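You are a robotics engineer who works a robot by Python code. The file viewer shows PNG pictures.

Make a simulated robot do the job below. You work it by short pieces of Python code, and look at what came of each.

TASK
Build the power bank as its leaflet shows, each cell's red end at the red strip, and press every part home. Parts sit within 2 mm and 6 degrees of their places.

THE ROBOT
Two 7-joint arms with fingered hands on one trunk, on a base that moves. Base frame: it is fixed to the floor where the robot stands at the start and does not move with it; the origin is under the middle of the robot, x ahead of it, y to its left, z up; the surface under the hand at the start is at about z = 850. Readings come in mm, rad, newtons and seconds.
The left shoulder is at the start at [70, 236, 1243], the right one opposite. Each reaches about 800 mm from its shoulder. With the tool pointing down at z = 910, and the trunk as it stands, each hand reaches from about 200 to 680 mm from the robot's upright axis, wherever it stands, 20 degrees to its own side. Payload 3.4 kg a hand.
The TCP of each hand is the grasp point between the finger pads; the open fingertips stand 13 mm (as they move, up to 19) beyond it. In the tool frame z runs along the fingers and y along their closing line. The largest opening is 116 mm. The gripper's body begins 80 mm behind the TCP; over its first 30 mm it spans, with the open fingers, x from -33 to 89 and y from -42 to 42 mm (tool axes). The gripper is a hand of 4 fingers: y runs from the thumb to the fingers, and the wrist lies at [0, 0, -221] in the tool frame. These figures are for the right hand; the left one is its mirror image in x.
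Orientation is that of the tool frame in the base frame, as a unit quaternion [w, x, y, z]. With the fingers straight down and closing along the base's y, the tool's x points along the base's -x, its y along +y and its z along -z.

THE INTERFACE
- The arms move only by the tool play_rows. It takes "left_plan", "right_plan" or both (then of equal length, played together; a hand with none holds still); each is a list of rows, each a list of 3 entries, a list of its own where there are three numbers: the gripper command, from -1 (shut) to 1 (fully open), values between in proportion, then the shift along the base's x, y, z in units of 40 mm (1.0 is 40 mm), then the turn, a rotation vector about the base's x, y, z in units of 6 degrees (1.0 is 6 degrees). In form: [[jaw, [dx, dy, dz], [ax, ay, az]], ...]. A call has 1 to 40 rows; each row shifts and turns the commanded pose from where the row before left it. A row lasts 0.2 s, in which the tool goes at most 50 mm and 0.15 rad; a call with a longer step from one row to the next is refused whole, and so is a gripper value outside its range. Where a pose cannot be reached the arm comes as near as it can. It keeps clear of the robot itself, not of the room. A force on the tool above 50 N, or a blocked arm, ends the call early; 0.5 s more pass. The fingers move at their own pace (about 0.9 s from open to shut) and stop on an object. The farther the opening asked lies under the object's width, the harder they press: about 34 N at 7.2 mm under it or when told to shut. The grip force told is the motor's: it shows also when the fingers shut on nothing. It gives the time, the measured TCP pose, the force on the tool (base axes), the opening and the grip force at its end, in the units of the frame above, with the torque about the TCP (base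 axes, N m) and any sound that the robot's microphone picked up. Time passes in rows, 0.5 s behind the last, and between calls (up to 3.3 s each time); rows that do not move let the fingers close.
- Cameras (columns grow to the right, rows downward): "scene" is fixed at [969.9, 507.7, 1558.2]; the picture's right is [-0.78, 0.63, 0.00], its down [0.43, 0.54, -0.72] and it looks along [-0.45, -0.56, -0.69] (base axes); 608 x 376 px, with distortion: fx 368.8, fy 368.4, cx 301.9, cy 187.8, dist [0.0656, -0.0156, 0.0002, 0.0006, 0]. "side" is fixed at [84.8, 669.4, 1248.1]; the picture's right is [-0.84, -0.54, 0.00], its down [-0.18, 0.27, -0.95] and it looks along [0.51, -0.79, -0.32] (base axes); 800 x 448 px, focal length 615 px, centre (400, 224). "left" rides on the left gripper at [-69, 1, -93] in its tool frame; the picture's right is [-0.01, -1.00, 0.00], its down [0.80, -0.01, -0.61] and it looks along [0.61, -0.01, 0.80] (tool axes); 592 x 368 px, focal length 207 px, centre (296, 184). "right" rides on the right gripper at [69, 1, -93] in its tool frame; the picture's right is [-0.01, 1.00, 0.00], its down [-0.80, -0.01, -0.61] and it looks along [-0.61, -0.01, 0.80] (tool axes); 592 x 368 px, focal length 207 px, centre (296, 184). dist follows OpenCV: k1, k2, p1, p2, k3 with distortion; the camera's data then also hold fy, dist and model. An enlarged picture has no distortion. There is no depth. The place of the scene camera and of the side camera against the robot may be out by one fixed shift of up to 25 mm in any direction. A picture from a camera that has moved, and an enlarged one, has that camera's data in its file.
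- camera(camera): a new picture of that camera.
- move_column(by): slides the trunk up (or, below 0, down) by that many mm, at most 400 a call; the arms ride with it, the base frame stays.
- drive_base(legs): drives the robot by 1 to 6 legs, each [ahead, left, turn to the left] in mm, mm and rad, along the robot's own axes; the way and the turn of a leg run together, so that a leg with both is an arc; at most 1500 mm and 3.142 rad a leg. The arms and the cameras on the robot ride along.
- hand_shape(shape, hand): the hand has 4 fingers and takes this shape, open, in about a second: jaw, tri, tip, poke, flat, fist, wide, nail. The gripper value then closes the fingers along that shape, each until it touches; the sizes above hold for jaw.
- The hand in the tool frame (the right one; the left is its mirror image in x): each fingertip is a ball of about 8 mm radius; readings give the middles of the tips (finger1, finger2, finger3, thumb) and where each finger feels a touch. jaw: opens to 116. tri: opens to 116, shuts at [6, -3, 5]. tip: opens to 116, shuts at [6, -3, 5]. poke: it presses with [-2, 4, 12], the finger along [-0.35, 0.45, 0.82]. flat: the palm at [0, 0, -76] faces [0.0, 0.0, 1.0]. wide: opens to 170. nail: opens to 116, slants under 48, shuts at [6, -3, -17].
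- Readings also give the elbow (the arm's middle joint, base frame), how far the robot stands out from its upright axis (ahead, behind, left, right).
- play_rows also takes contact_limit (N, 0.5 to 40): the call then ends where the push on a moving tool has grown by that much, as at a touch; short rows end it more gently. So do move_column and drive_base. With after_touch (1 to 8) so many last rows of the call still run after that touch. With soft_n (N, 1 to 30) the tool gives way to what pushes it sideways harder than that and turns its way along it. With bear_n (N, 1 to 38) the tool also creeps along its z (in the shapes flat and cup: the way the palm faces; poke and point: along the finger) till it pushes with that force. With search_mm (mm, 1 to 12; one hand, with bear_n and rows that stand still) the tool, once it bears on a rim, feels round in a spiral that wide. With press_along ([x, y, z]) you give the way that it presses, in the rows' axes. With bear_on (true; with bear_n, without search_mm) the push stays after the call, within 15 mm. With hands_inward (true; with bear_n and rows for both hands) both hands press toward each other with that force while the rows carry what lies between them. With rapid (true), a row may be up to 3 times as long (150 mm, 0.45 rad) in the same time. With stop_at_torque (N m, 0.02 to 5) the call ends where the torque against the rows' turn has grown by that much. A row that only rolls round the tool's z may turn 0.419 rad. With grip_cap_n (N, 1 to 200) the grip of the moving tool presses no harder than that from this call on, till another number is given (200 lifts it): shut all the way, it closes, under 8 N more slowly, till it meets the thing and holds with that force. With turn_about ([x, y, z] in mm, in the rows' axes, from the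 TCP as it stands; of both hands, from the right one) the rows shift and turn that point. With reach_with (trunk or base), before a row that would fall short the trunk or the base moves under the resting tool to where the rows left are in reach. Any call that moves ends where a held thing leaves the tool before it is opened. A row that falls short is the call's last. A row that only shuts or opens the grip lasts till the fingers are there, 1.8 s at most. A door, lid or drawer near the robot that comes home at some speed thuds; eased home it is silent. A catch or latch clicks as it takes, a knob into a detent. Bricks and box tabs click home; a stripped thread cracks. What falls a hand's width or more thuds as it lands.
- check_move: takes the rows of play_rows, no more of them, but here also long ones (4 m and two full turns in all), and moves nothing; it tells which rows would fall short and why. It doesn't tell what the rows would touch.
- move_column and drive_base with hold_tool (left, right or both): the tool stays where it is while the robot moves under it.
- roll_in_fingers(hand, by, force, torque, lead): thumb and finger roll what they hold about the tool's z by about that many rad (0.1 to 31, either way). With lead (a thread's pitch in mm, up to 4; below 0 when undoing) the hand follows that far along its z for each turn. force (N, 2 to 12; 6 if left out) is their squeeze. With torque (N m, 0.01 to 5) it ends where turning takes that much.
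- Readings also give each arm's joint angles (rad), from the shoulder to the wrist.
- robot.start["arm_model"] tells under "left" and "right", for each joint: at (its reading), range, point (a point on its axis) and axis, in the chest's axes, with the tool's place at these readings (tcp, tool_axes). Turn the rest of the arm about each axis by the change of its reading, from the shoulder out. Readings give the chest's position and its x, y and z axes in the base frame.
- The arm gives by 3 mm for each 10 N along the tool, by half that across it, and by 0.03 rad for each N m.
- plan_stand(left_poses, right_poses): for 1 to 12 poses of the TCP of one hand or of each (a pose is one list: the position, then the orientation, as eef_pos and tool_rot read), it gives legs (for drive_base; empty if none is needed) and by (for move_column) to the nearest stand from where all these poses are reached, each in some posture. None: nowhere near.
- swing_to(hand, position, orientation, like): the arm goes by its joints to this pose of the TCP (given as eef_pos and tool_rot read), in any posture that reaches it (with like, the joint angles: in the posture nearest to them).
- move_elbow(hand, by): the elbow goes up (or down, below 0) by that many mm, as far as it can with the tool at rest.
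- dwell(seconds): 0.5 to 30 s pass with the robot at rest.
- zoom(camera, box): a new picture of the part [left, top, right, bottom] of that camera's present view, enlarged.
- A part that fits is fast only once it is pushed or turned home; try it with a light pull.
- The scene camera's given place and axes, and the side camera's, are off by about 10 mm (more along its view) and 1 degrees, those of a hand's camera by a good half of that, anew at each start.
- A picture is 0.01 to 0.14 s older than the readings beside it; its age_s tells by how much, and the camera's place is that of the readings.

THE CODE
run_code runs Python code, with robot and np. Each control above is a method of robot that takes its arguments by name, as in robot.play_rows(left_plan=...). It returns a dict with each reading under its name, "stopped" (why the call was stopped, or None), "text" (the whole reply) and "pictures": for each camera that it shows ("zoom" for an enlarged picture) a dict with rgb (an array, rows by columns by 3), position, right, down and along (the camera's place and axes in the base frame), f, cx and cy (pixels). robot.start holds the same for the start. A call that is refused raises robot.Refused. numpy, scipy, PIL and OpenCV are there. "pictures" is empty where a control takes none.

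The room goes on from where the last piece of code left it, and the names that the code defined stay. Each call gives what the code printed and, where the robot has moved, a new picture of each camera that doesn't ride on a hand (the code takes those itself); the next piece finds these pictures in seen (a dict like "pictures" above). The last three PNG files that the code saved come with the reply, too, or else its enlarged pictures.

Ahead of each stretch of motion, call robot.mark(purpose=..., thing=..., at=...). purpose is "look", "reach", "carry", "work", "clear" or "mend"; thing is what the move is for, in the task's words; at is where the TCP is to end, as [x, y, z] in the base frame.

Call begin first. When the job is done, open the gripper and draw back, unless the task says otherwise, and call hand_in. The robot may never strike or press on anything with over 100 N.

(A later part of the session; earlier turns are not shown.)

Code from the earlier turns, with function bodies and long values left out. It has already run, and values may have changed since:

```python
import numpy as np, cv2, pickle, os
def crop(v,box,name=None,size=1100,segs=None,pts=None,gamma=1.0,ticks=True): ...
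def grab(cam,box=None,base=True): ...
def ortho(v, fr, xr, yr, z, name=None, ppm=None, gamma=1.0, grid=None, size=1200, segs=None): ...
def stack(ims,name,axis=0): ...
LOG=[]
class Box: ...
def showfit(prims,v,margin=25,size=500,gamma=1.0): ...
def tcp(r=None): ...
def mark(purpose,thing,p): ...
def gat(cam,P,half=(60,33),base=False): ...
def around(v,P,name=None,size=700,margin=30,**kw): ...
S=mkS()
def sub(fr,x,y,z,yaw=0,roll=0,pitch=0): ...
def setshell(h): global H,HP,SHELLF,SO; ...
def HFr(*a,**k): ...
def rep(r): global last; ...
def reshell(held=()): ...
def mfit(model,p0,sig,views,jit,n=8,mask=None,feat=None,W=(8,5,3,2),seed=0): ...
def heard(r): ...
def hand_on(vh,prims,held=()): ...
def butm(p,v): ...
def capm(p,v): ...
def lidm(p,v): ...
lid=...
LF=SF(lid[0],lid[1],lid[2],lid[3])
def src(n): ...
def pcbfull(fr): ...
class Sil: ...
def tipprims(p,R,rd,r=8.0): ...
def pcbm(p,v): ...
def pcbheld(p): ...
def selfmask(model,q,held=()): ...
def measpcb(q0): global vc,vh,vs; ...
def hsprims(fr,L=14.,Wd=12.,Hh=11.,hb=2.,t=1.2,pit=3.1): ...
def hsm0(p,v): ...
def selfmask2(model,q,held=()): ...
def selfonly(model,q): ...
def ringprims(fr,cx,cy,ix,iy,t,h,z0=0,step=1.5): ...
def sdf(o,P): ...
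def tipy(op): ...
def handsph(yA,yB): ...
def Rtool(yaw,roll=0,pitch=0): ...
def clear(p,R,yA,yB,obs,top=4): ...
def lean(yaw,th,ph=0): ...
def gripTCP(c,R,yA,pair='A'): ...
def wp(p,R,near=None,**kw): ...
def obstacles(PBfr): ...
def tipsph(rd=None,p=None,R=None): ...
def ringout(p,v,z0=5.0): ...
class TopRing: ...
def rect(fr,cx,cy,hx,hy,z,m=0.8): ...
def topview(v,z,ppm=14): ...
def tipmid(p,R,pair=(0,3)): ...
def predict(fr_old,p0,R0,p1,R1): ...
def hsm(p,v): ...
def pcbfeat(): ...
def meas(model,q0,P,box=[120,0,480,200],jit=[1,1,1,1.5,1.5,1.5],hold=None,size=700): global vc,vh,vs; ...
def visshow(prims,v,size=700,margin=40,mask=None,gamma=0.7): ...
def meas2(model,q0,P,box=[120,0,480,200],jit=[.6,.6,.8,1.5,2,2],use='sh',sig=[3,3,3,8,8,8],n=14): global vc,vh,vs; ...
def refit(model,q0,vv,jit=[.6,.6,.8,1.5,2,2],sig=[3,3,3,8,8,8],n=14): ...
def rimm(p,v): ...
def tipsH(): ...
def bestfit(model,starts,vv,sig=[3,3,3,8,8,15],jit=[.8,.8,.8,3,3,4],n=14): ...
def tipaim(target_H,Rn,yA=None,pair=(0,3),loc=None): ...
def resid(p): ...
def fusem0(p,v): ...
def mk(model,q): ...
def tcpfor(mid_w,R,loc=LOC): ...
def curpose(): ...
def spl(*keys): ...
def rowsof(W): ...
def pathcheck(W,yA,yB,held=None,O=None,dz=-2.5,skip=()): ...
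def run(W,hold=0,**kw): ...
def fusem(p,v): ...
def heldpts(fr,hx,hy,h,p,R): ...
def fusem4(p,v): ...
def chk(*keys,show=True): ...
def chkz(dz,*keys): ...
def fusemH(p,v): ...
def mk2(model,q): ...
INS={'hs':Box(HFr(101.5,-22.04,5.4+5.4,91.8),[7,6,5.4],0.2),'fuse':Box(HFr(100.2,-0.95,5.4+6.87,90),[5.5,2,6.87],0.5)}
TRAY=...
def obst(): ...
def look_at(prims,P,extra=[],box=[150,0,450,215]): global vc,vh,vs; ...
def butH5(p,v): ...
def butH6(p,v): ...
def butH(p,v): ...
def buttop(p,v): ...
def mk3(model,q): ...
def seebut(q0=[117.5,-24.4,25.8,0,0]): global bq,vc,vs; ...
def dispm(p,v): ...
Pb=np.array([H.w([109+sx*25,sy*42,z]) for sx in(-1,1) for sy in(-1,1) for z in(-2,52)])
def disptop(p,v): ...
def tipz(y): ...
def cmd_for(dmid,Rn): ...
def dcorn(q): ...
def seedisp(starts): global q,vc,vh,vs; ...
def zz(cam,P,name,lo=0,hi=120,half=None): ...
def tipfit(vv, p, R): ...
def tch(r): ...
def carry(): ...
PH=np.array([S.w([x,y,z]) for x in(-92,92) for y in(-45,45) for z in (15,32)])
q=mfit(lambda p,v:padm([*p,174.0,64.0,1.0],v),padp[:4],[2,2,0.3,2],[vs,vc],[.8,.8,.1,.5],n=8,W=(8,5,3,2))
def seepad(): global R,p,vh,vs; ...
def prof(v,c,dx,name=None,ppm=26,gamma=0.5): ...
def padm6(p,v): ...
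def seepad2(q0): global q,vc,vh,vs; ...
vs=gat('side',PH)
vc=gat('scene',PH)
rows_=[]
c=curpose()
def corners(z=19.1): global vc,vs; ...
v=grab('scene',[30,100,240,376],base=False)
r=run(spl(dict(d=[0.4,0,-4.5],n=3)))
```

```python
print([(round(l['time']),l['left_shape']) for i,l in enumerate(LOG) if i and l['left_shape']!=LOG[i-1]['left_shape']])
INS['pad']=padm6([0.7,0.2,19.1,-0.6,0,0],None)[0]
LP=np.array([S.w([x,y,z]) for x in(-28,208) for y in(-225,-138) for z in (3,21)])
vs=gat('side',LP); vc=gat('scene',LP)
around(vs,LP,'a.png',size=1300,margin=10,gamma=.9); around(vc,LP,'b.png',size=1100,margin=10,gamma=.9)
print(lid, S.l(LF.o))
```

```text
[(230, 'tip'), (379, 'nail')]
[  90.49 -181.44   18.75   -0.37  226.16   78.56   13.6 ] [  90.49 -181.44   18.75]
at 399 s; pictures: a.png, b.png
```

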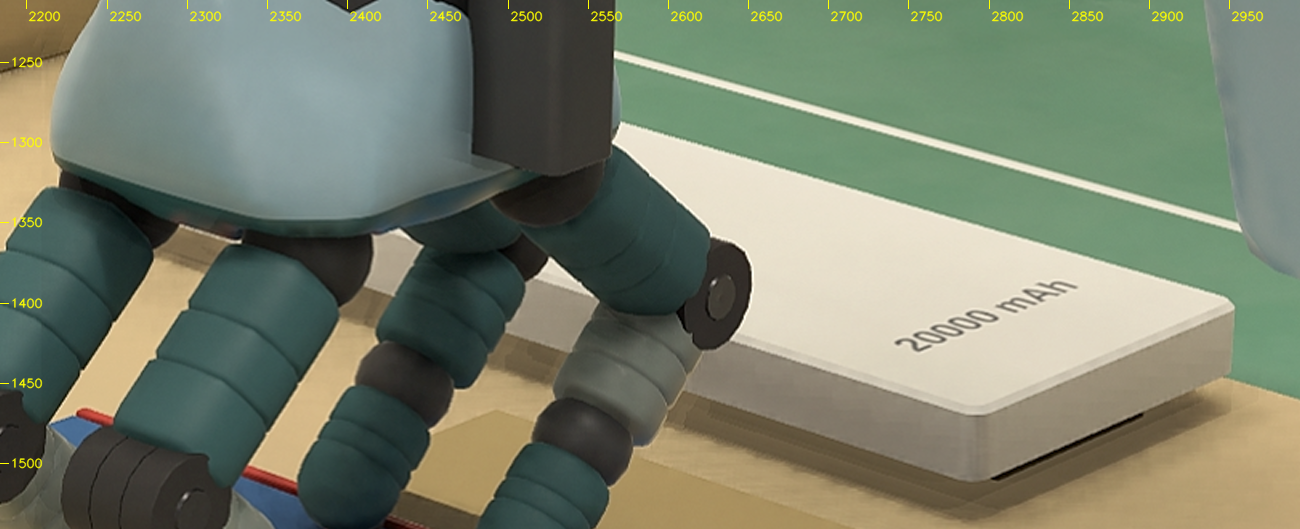

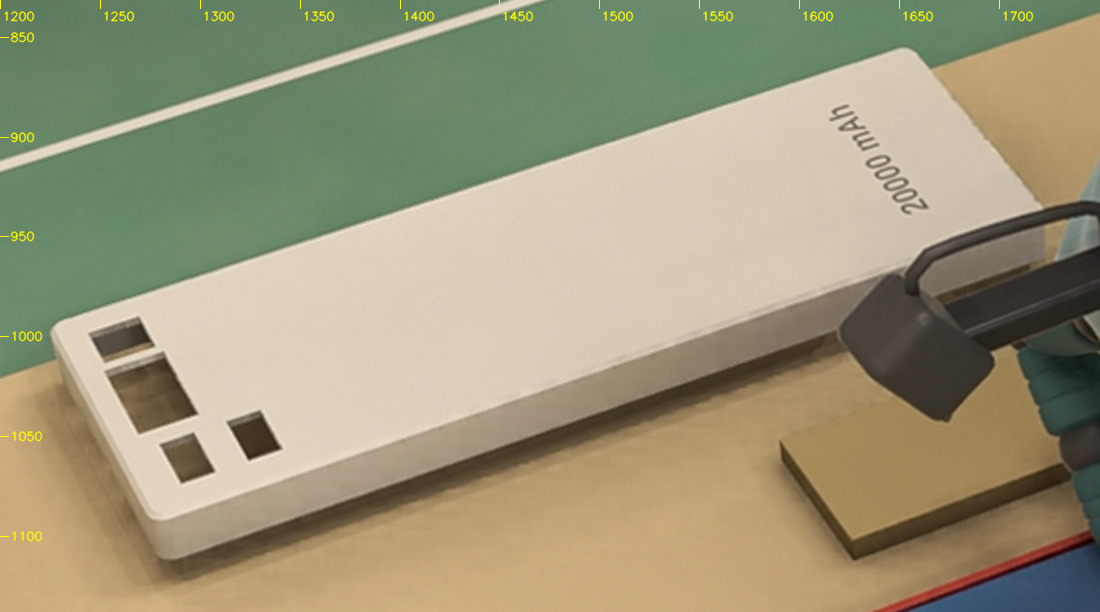

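```python
g=S.l(LF.o); print(curpose())
W=spl(dict(d=[0,0,8],n=1),dict(d=[4,-8,22],open=40,n=2),dict(p=[40,-85,62],open=75,yaw=0.3,roll=0,pitch=0,n=4),dict(p=[86,-174,52],open=93,yaw=-0.37,n=4),dict(p=[g[0],g[1],36],n=2),dict(p=[g[0],g[1],17.5],n=3))
pathcheck(W,54.5,54.5,dz=-1); print(robot.check_move(left_plan=rowsof(W)[0])['text'][:200])
print(np.round([[*w['p'],w['open']] for w in W]))
```

```text
[-2.19 -0.97  7.26  1.79 -0.22 -0.13 36.  ]
rows 16 max step 30.9 max turn 0.5
[(0.8, 'rail+'), (6.8, 'blk'), (7.1, 'blk'), (11.1, 'blk'), (20.1, 'pad'), (26.1, 'pad'), (28.0, 'red'), (28.0, 'lid'), (25.9, 'lid'), (22.7, 'lid'), (20.3, 'lid'), (16.7, 'lid'), (11.5, 'lid'), (7.8, 'lid'), (7.2, 'lid'), (5.5, 'tray')]
every row is in reach
left fingertips at the last pose, as now bent (base frame): [[634.0, -205.0, 893.0], [597.0, -198.0, 893.0], [588.0, -247.0, 893.0], [626.0, -254.0, 893.0]]
[[  -2.   -1.   15.   36.]
 [  -1.   -3.   26.   37.]
 [   2.   -9.   37.   40.]
 [   8.  -20.   46.   46.]
 [  17.  -40.   54.   56.]
 [  29.  -63.   60.   67.]
 [  40.  -85.   62.   75.]
 [  52. -109.   61.   81.]
 [  66. -137.   59.   87.]
 [  79. -161.   56.   91.]
 [  86. -174.   52.   93.]
 [  89. -179.   45.   93.]
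 [  90. -181.   36.   93.]
 [  90. -181.   28.   93.]
 [  90. -181.   21.   93.]
 [  90. -181.   18.   93.]]
at 399 s; pictures: scene, side
```

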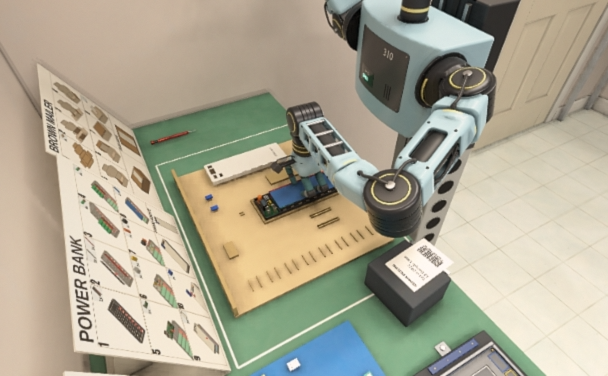

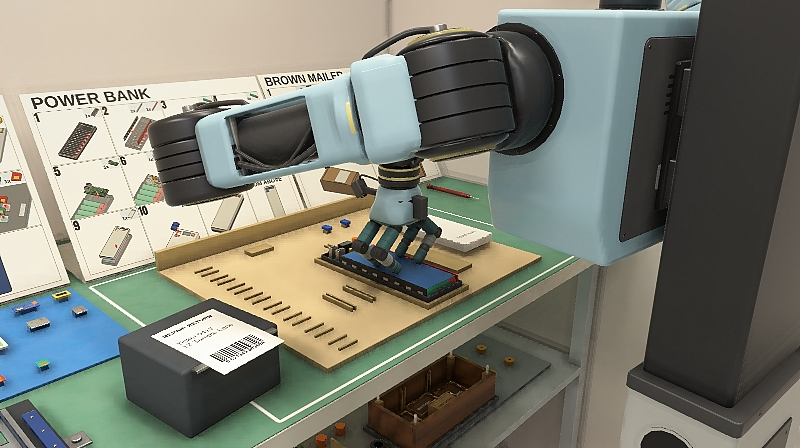

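```python
mark('reach','white lid',[g[0],g[1],16.5])
r=run(W,grip_cap_n=14); print(np.round(r['left_fingertips'],1).tolist(),tch(r),heard(r))
vh=grab('left',[60,0,532,330],base=False); vh.read=last
vs=gat('side',LP); vc=gat('scene',LP)
p,R=hand_on(vh,lidm(lid,None)); print(LF.l(p),[np.round(LF.l(p+R@np.array(t)),1) for t in last['left_fingertips']])
tp=tipsph(None,p,R)
stack([showfit(tp+lidm(lid,None),vs,size=1300,gamma=.9)],'a.png'); crop(vh,[360,0,3190,1980],'b.png',size=1000)
vs=gat('side',PH); vc=gat('scene',PH); around(vc,np.r_[PH,[S.w([135,-40,0]),S.w([135,45,0])]],'c.png',size=1200,margin=10,gamma=.8)
```

```text
t 402.9 [  90.1 -180.7   17. ] yrp [-0.6  0.1  0.2] F [-0.3  0.2  1. ] M [-0.01 -0.   -0.02] open 93.3 grip 0.0  
   rows 16 err [-0.4   0.7  -0.54]
[[-19.2, 54.2, 5.1], [18.8, 54.1, 5.3], [19.1, -54.0, 5.0], [-19.2, -54.2, 5.5]] [] []
   locate n 71 med 0.05 in1.5 1.00 extra [ 0.02 -0.05 -0.03] [1.17 0.88 1.17] sd [0.13 0.16 0.11]
   true [  90.91 -181.02   16.05] yaw -0.54 roll 0.03 pitch 0.12
   scores [0.97, 0.97, 0.79, 0.75, 0.62] true-cmd [ 0.42  0.42 -1.45]
[ 0.42  0.42 -2.71] [array([19.8, 54.6, -7.8]), array([-18.2,  54.6,  -7.9]), array([-18.9, -53.5,  -7.7]), array([ 19.4, -53.8,  -8.3])]
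at 403 s; pictures: scene, side, a.png, b.png, c.png
```

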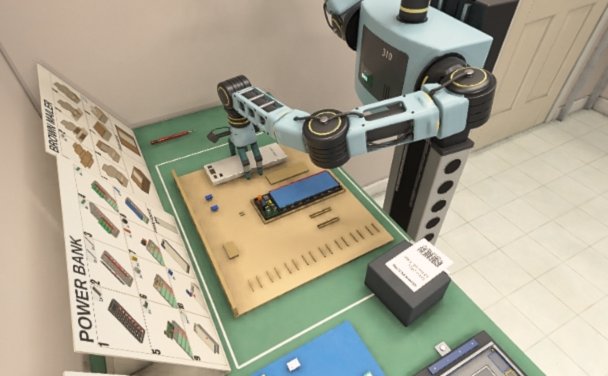

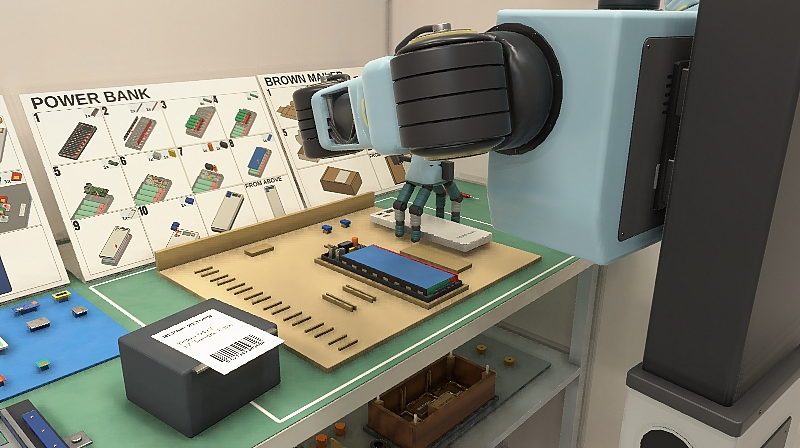

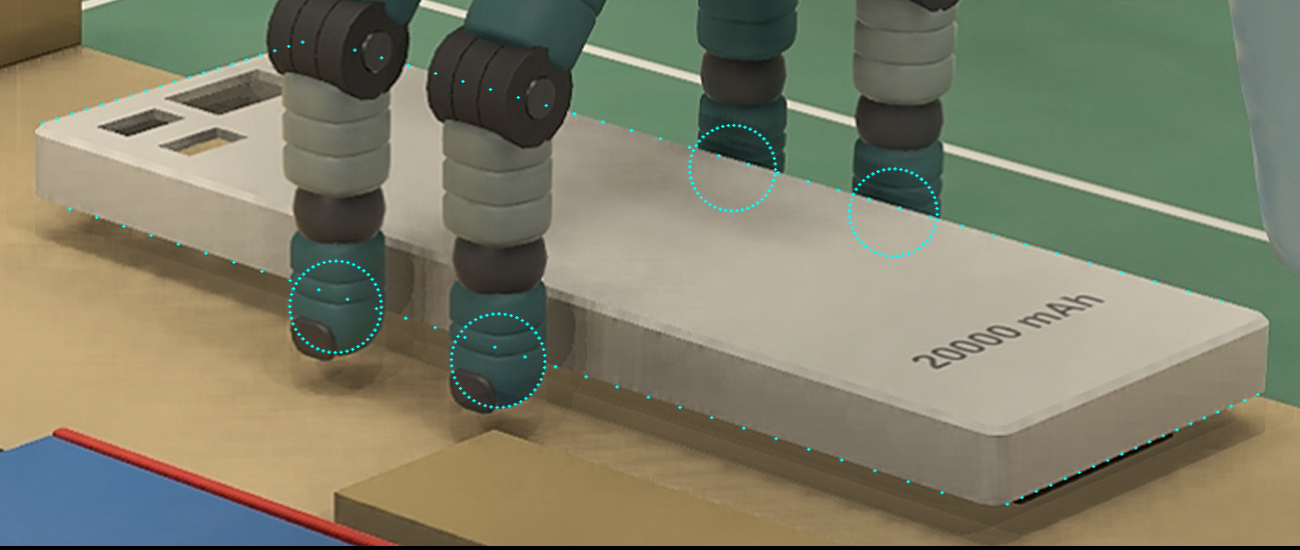

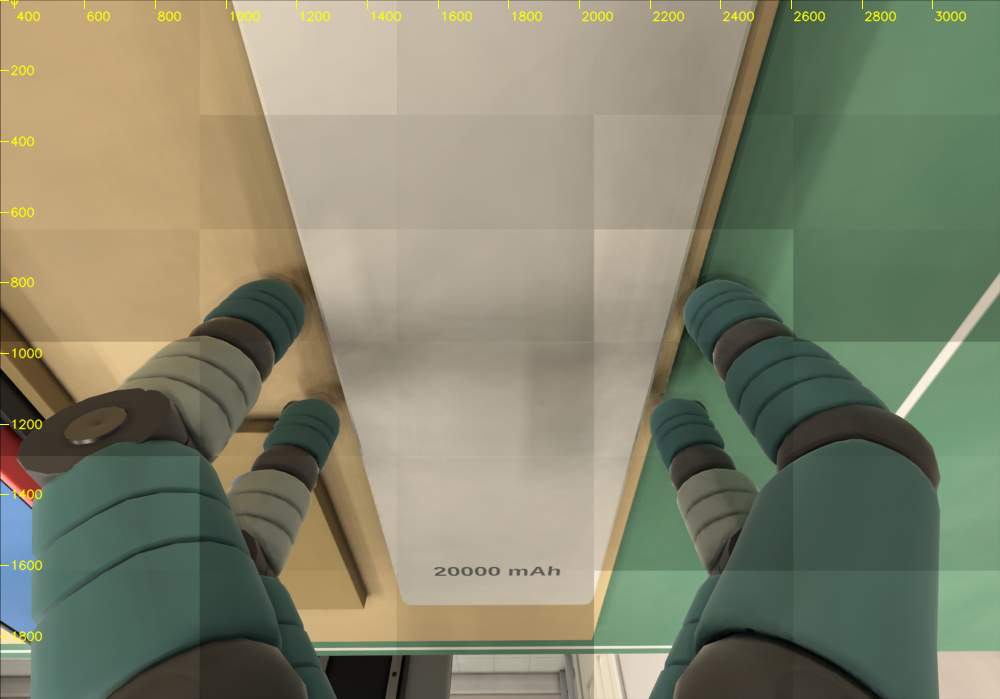

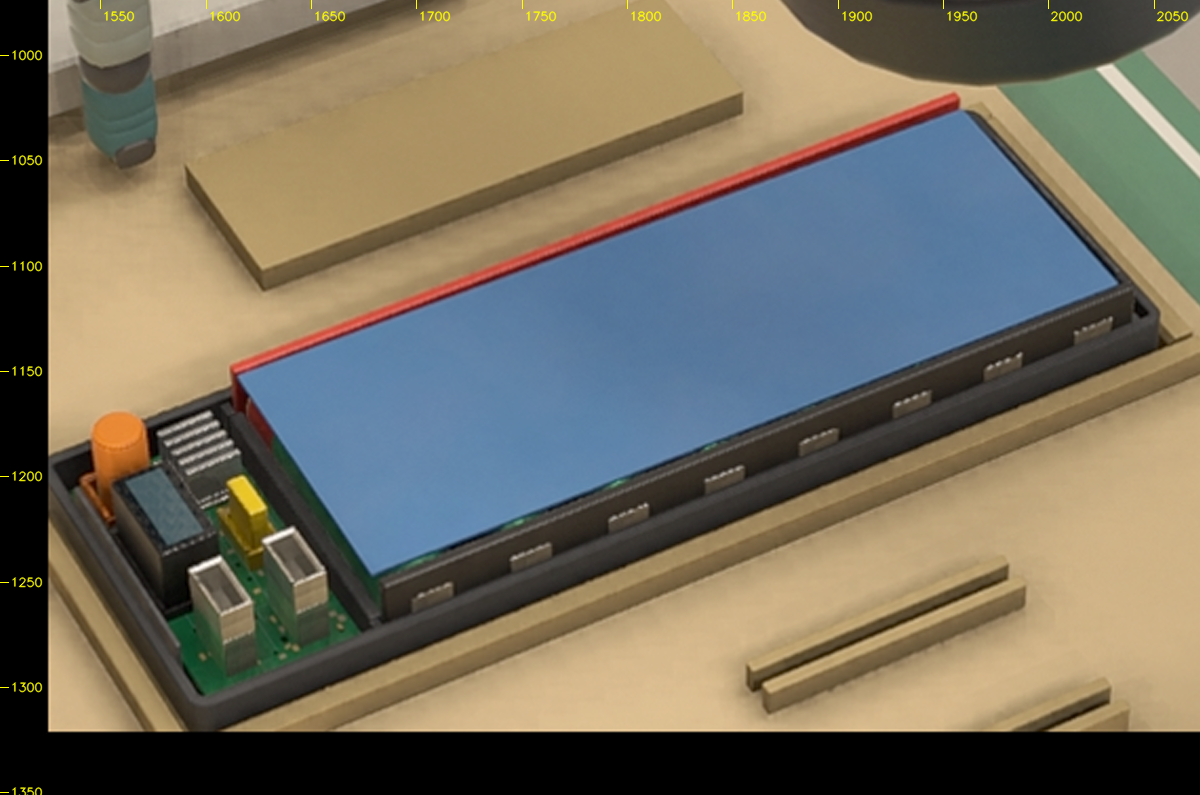

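```python
vv=reshell(held=[INS['pad']]); print(HP)
corners()
vs=gat('side',Pb); vc=gat('scene',Pb)
rows_=[]
for z,xr,yr in ((23.3,(94,126),(12,34)),(25.5,(106,128),(-36,-14))):
    rows_.append(stack([ortho(v,H,xr,yr,z,ppm=17 if z<24 else 24.72,gamma=0.7,grid=2) for v in (vs,vc)],'b.png',axis=1))
stack(rows_,'b.png')
```

```text
score 0.81 (4 of 4) fit [-0.28, -0.46, 0.0] [('side', 125, 0.28), ('scene', 155, 0.27)]
[-0.28 -0.46  0.  ]
at 403 s; pictures: a.png, b.png
```

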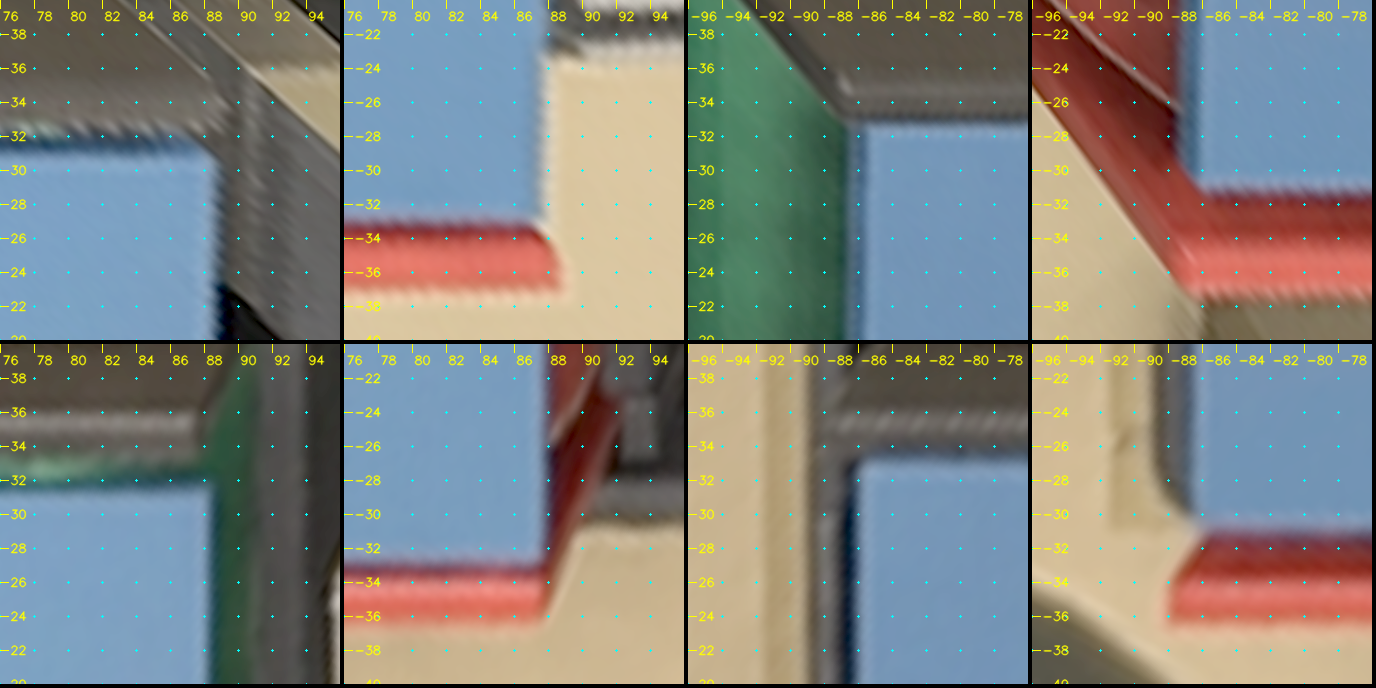

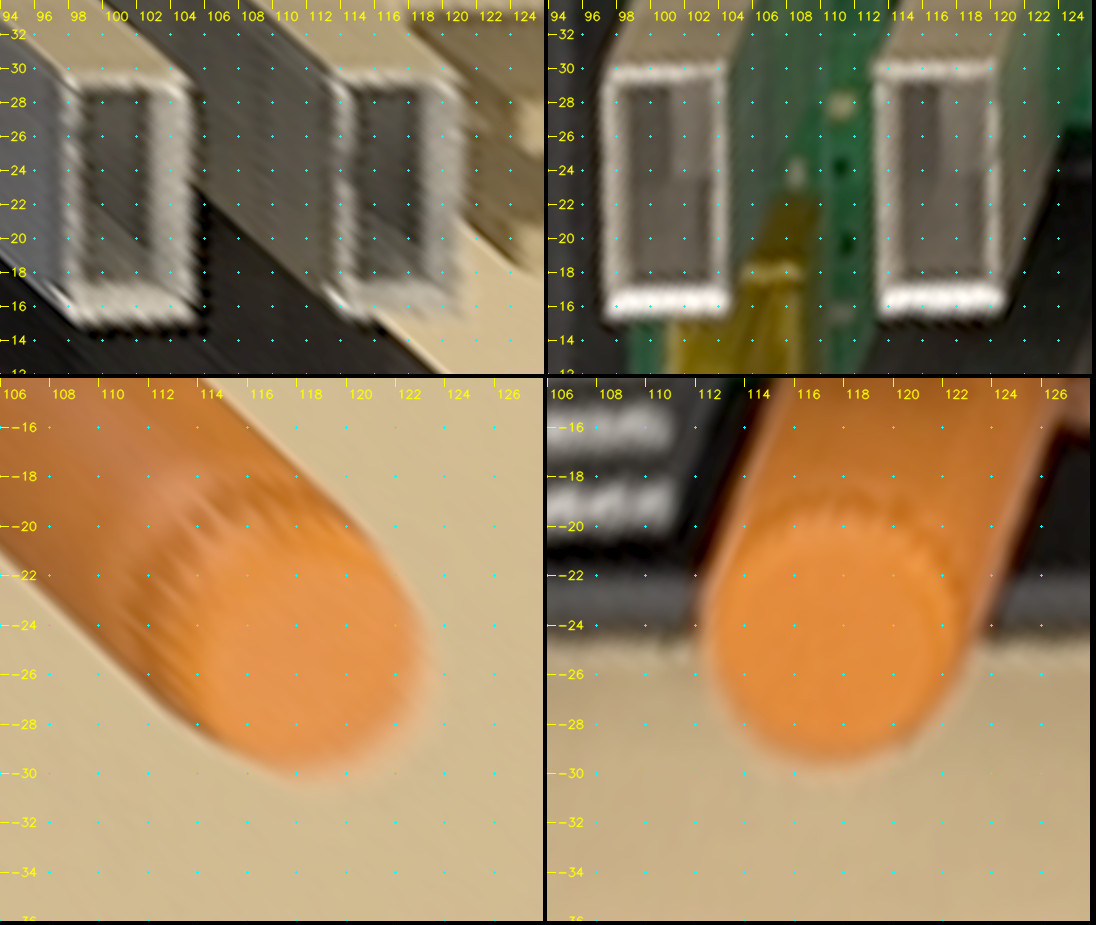

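```python
TRAY.pop('lid',None)
r=run(spl(dict(d=[-0.2,-0.3,0],open=80,n=1),dict(open=66,n=1)),grip_cap_n=14); print(np.round(r['left_fingertips'],1).tolist(),tch(r),heard(r))
def lidm6(p,v): return [Box(sub(HFr(*p[:6]),[0,0,-6.8]) if False else HFr(*p[:6]),[113.08,39.28,6.8],1.0,step=4,skip=lambda ax,a,sa,b,sb: ax==2)]
LH=np.array([S.w([x,y,z]) for x in(-100,137) for y in(-48,48) for z in (3,45)])
def seelid(q0,jit=[.8,.8,.8,.4,.5,.3]):
    global vs,vc,q
    vs=gat('side',LH); vc=gat('scene',LH)
    q=mfit(lidm6,q0,[3,3,3,2,2,2],[vs,vc],jit,n=10,W=(8,5,3,2))
    pr=lidm6(q,None); f=HFr(*q); print('bottom corners',[np.round(H.l(f.w([x,y,-6.8])),1) for x in(-113.1,113.1) for y in(-39.3,39.3)])
    stack([showfit(pr,vs,size=1400,margin=40,gamma=0.9)],'a.png'); stack([showfit(pr,vc,size=1300,margin=30,gamma=0.9)],'b.png')
if 72<r['left_opening']<81 and len(tch(r))==4:
    hx=S.l(H.w([18.25+0.3,0,0]))
    mark('carry','white lid',[hx[0],hx[1],22])
    W=spl(dict(p=[89,-177,36],n=3),dict(p=[76,-145,49],n=2),dict(p=[26,-19,49],yaw=0,n=5),dict(p=[hx[0],hx[1],41],n=3))
    r=run(W); print(np.round(r['left_fingertips'],1).tolist(),tch(r),heard(r))
    seelid([18.25,0,S.l(tcp()[0])[2]+2.2-6.8,0,0,0])
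```

```text
t 404.1 [  90.2 -181.8   17.2] yrp [-0.6  0.1  0.2] F [-0.1 -0.1  0.4] M [ 0.   -0.03  0.02] open 74.1 grip 13.7  
   rows 2 err [-0.12 -0.1  -0.34]
[[-19.6, 45.7, 4.8], [18.8, 45.0, 4.7], [19.2, -45.1, 5.1], [-19.8, -45.2, 4.9]] [[-18.8, 39.1, 4.5], [18.9, 37.6, 5.2], [18.9, -38.1, 5.3], [-19.4, -38.4, 5.4]] []
t 407.1 [18.3 -0.6 41. ] yrp [-0.2 -0.   0.1] F [-0.1 -0.8 -0.9] M [-0.03 -0.04  0.  ] open 74.0 grip 13.6  
   rows 13 err [ 0.07 -0.15 -0.04]
[[-19.6, 45.7, 4.8], [19.1, 43.6, 5.5], [19.2, -45.1, 5.1], [-19.8, -45.2, 4.9]] [[-19.2, 38.6, 5.7], [19.8, 39.2, 5.0], [18.6, -39.1, 5.5], [-18.7, -38.9, 4.4]] []
score 0.70 (10 of 10) fit [18.78, 0.17, 36.1, 0.13, -0.3, -0.28] [('side', 92, 0.25), ('scene', 88, 0.49)]
bottom corners [array([-94.2, -39.4,  28.9]), array([-94.4,  39.2,  28.5]), array([132. , -38.9,  30.1]), array([131.8,  39.7,  29.7])]
at 407 s; pictures: scene, side, a.png, b.png
```

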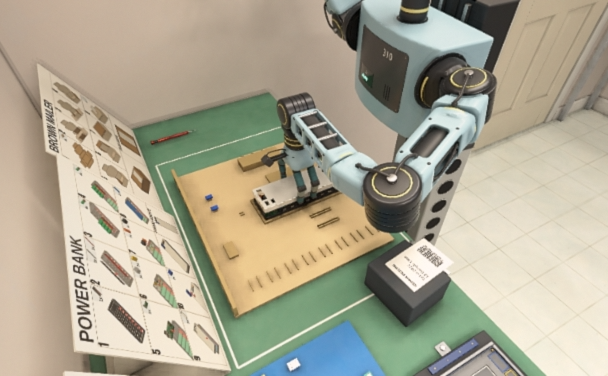

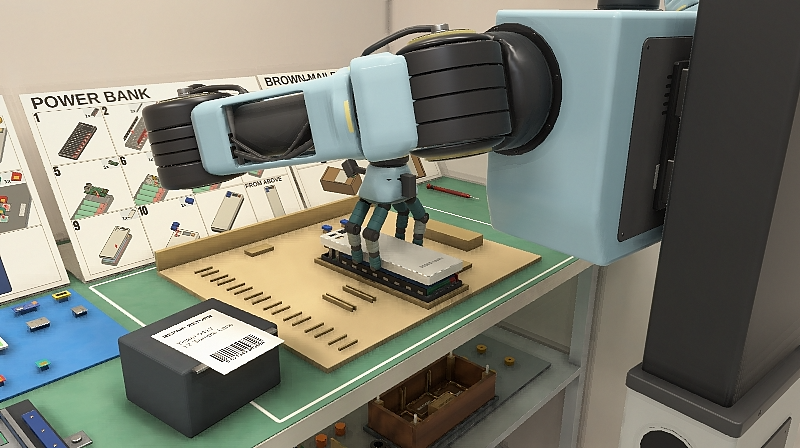

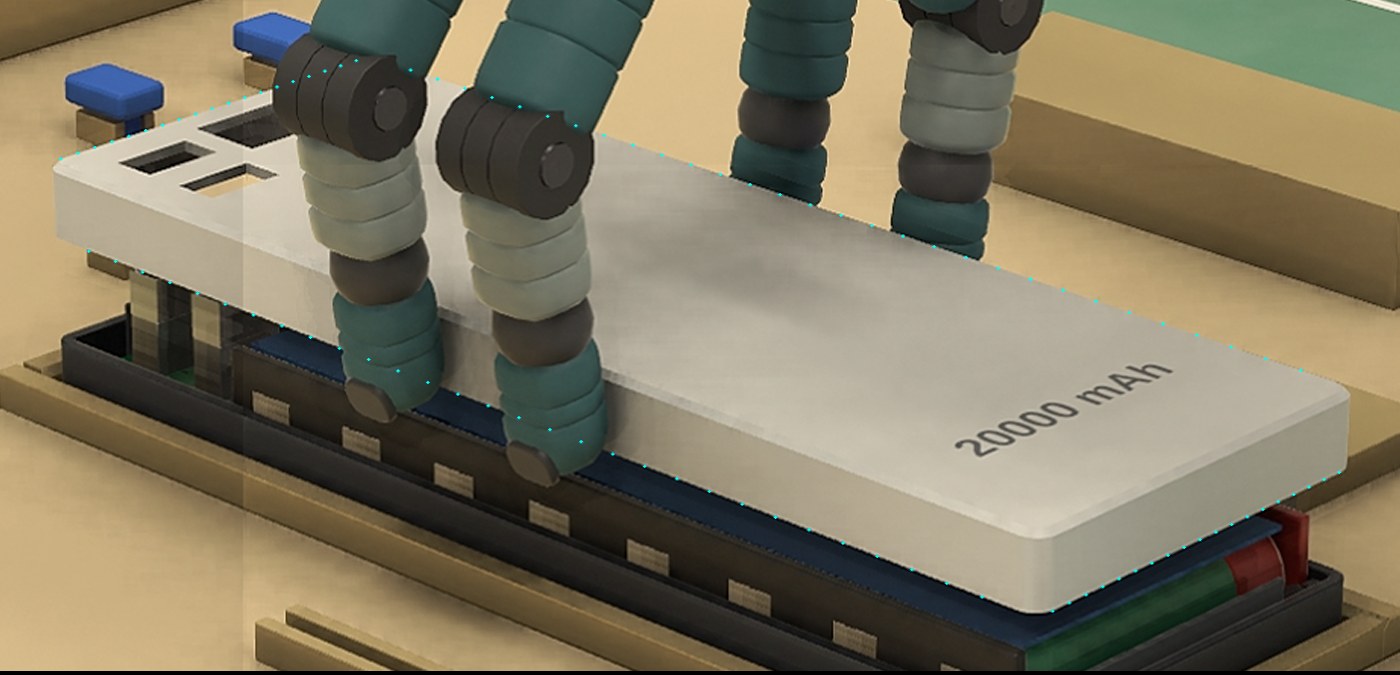

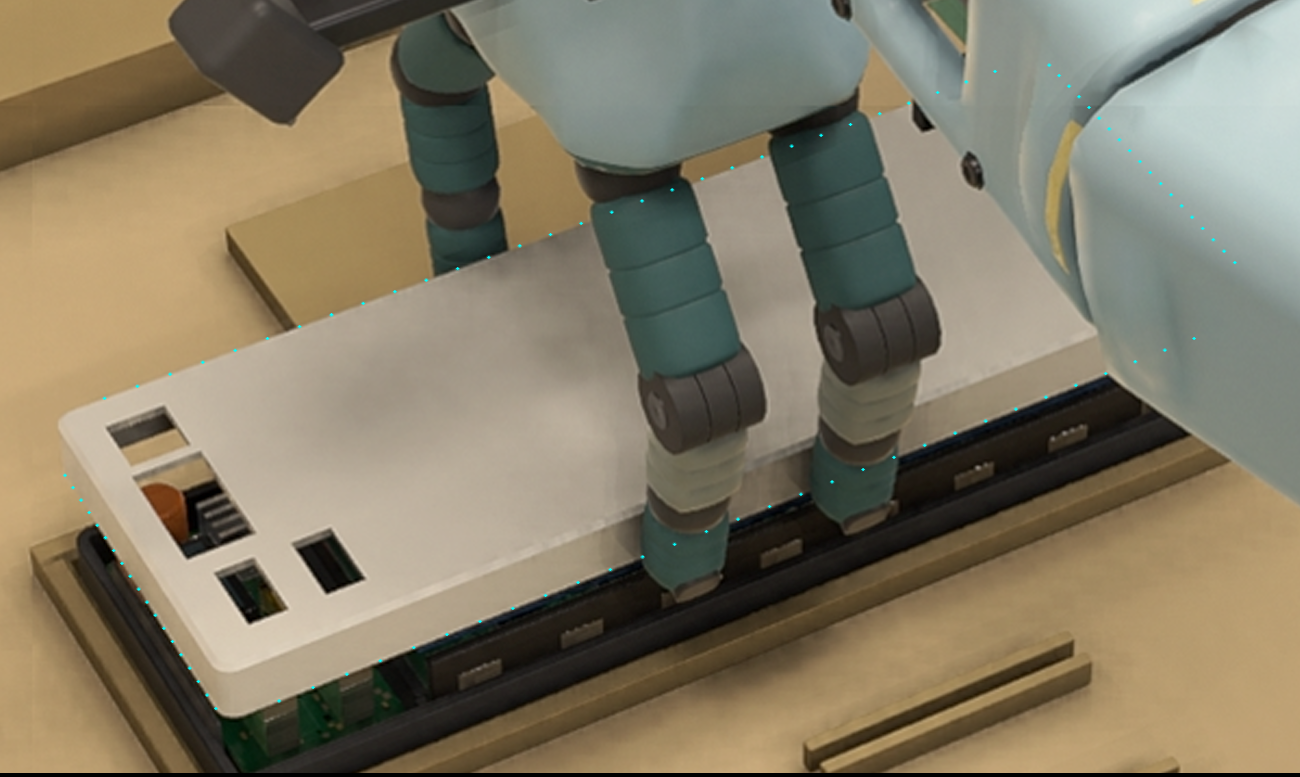

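```python
r=run(spl(dict(d=[-0.5,-0.15,-13.3],n=5)),contact_limit=4); print(tch(r),heard(r))
seelid([18.3,0,S.l(tcp()[0])[2]+1.9-6.8,0.1,-0.3,-0.28])
def holes(z):
    stack([ortho(v,H,(90,136),(-42,42),z,ppm=11,gamma=0.9,grid=2) for v in (vs,vc)],'c.png',axis=1)
f=HFr(*q); holes(H.l(f.w([95,0,6.8]))[2])
```

```text
t 408.8 [18.   0.7 29.7] yrp [-0.3 -0.1  0.2] F [-1.2  0.   0.6] M [-0.07 -0.01 -0.01] open 73.4 grip 14.1 STOP stopped in row 5 (left hand): the force on the tool changed by as much as was asked; the c 
[[-18.8, 39.0, 5.0], [19.1, 38.4, 5.0], [19.0, -39.2, 5.8], [-18.3, -38.3, 5.0]] []
score 0.75 (9 of 10) fit [17.8, 0.81, 25.76, 0.07, -0.56, 0.03] [('side', 91, 0.26), ('scene', 86, 0.28)]
bottom corners [array([-95.3, -38.7,  19.4]), array([-95.4,  39.9,  18.6]), array([130.9, -38.4,  19.3]), array([130.8,  40.2,  18.5])]
at 409 s; pictures: scene, side, a.png, b.png, c.png
```

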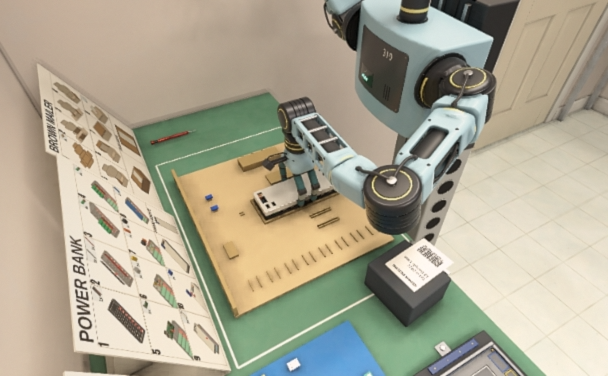

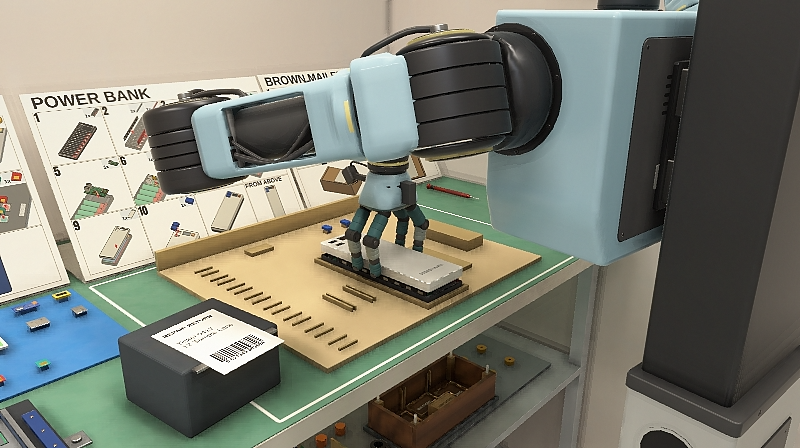

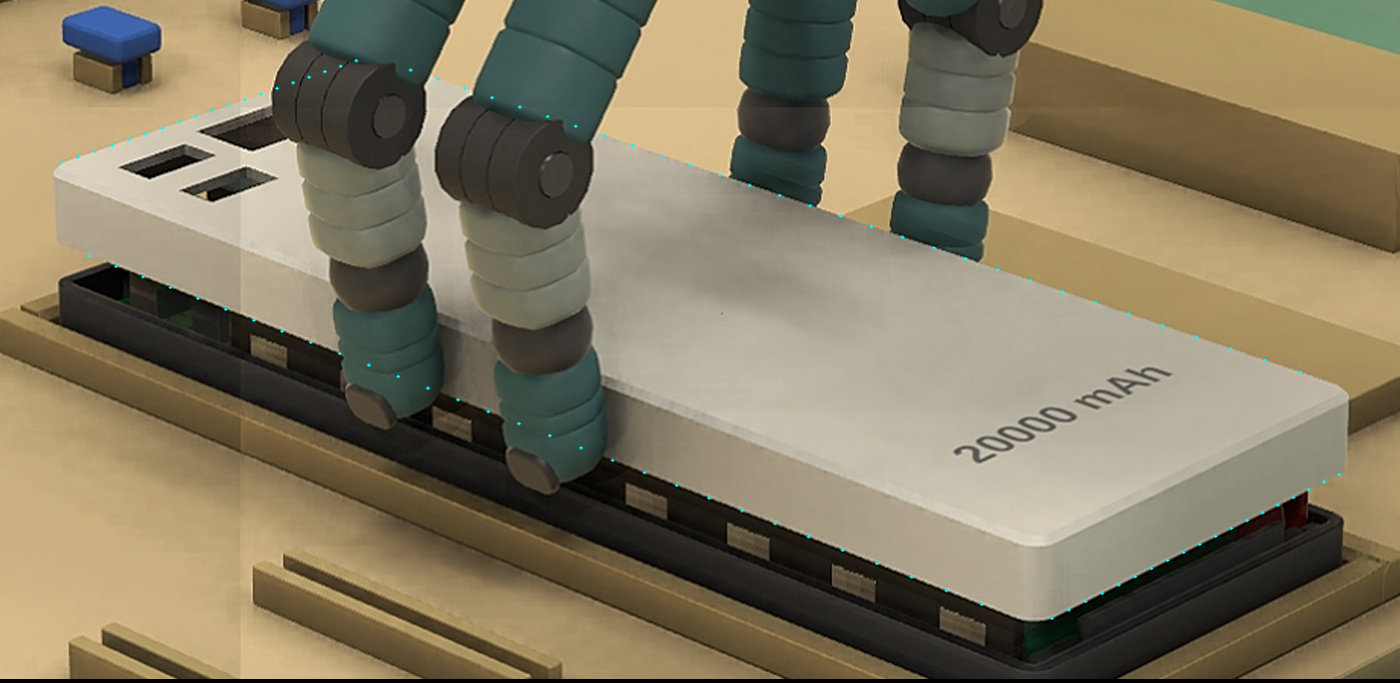

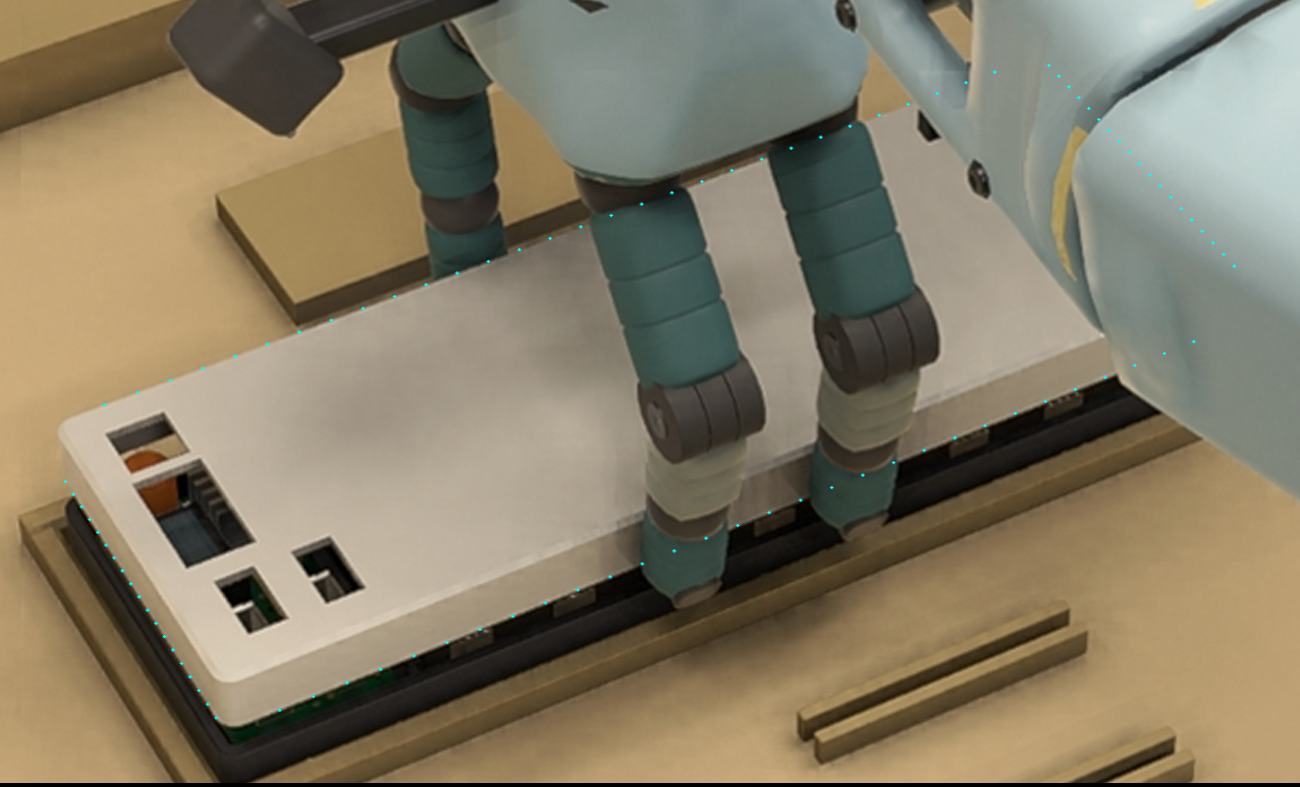

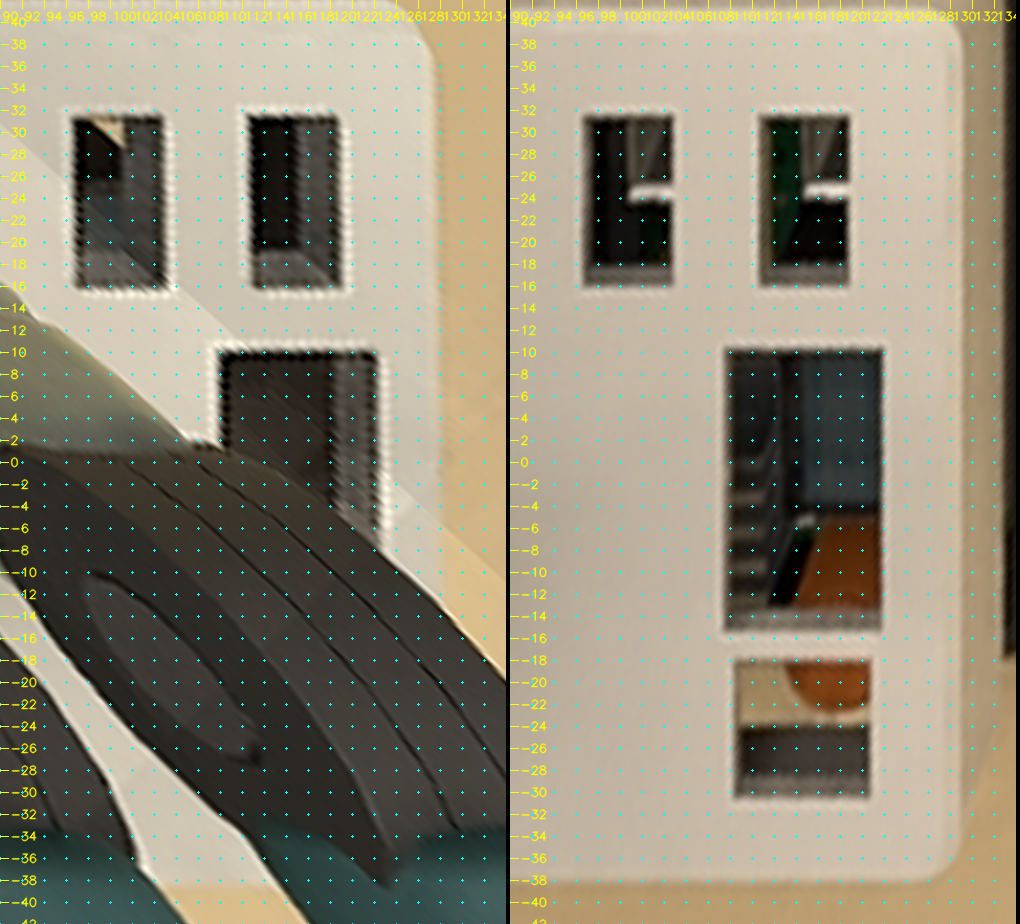

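```python
print(curpose())
r=run(spl(dict(d=[0.45,-0.95,0.2],n=1),dict(d=[0,0,-4.2],n=3)),contact_limit=4); print(tch(r),heard(r))
seelid([18.2,0,S.l(tcp()[0])[2]+2.6-6.8,0.1,-0.4,0])
f=HFr(*q); holes(H.l(f.w([95,0,6.8]))[2])
```

```text
[18.03  0.66 29.66 -0.27 -0.13  0.22 66.  ]
t 409.9 [17.9 -1.8 27. ] yrp [-0.3 -0.   0.1] F [ 0.1 -0.7 -0.5] M [-0.01  0.01 -0.01] open 73.4 grip 14.1  
   rows 4 err [-0.55 -1.5   1.3 ]
[[-18.7, 38.8, 5.1], [18.7, 39.1, 5.4], [19.1, -38.8, 4.9], [-19.5, -39.2, 4.8]] []
score 0.73 (10 of 10) fit [18.49, -0.38, 22.9, 0.13, -0.34, -0.25] [('side', 93, 0.23), ('scene', 87, 0.4)]
bottom corners [array([-94.5, -40. ,  15.8]), array([-94.7,  38.6,  15.4]), array([131.7, -39.5,  16.8]), array([131.5,  39.1,  16.4])]
at 410 s; pictures: scene, side, a.png, b.png, c.png
```

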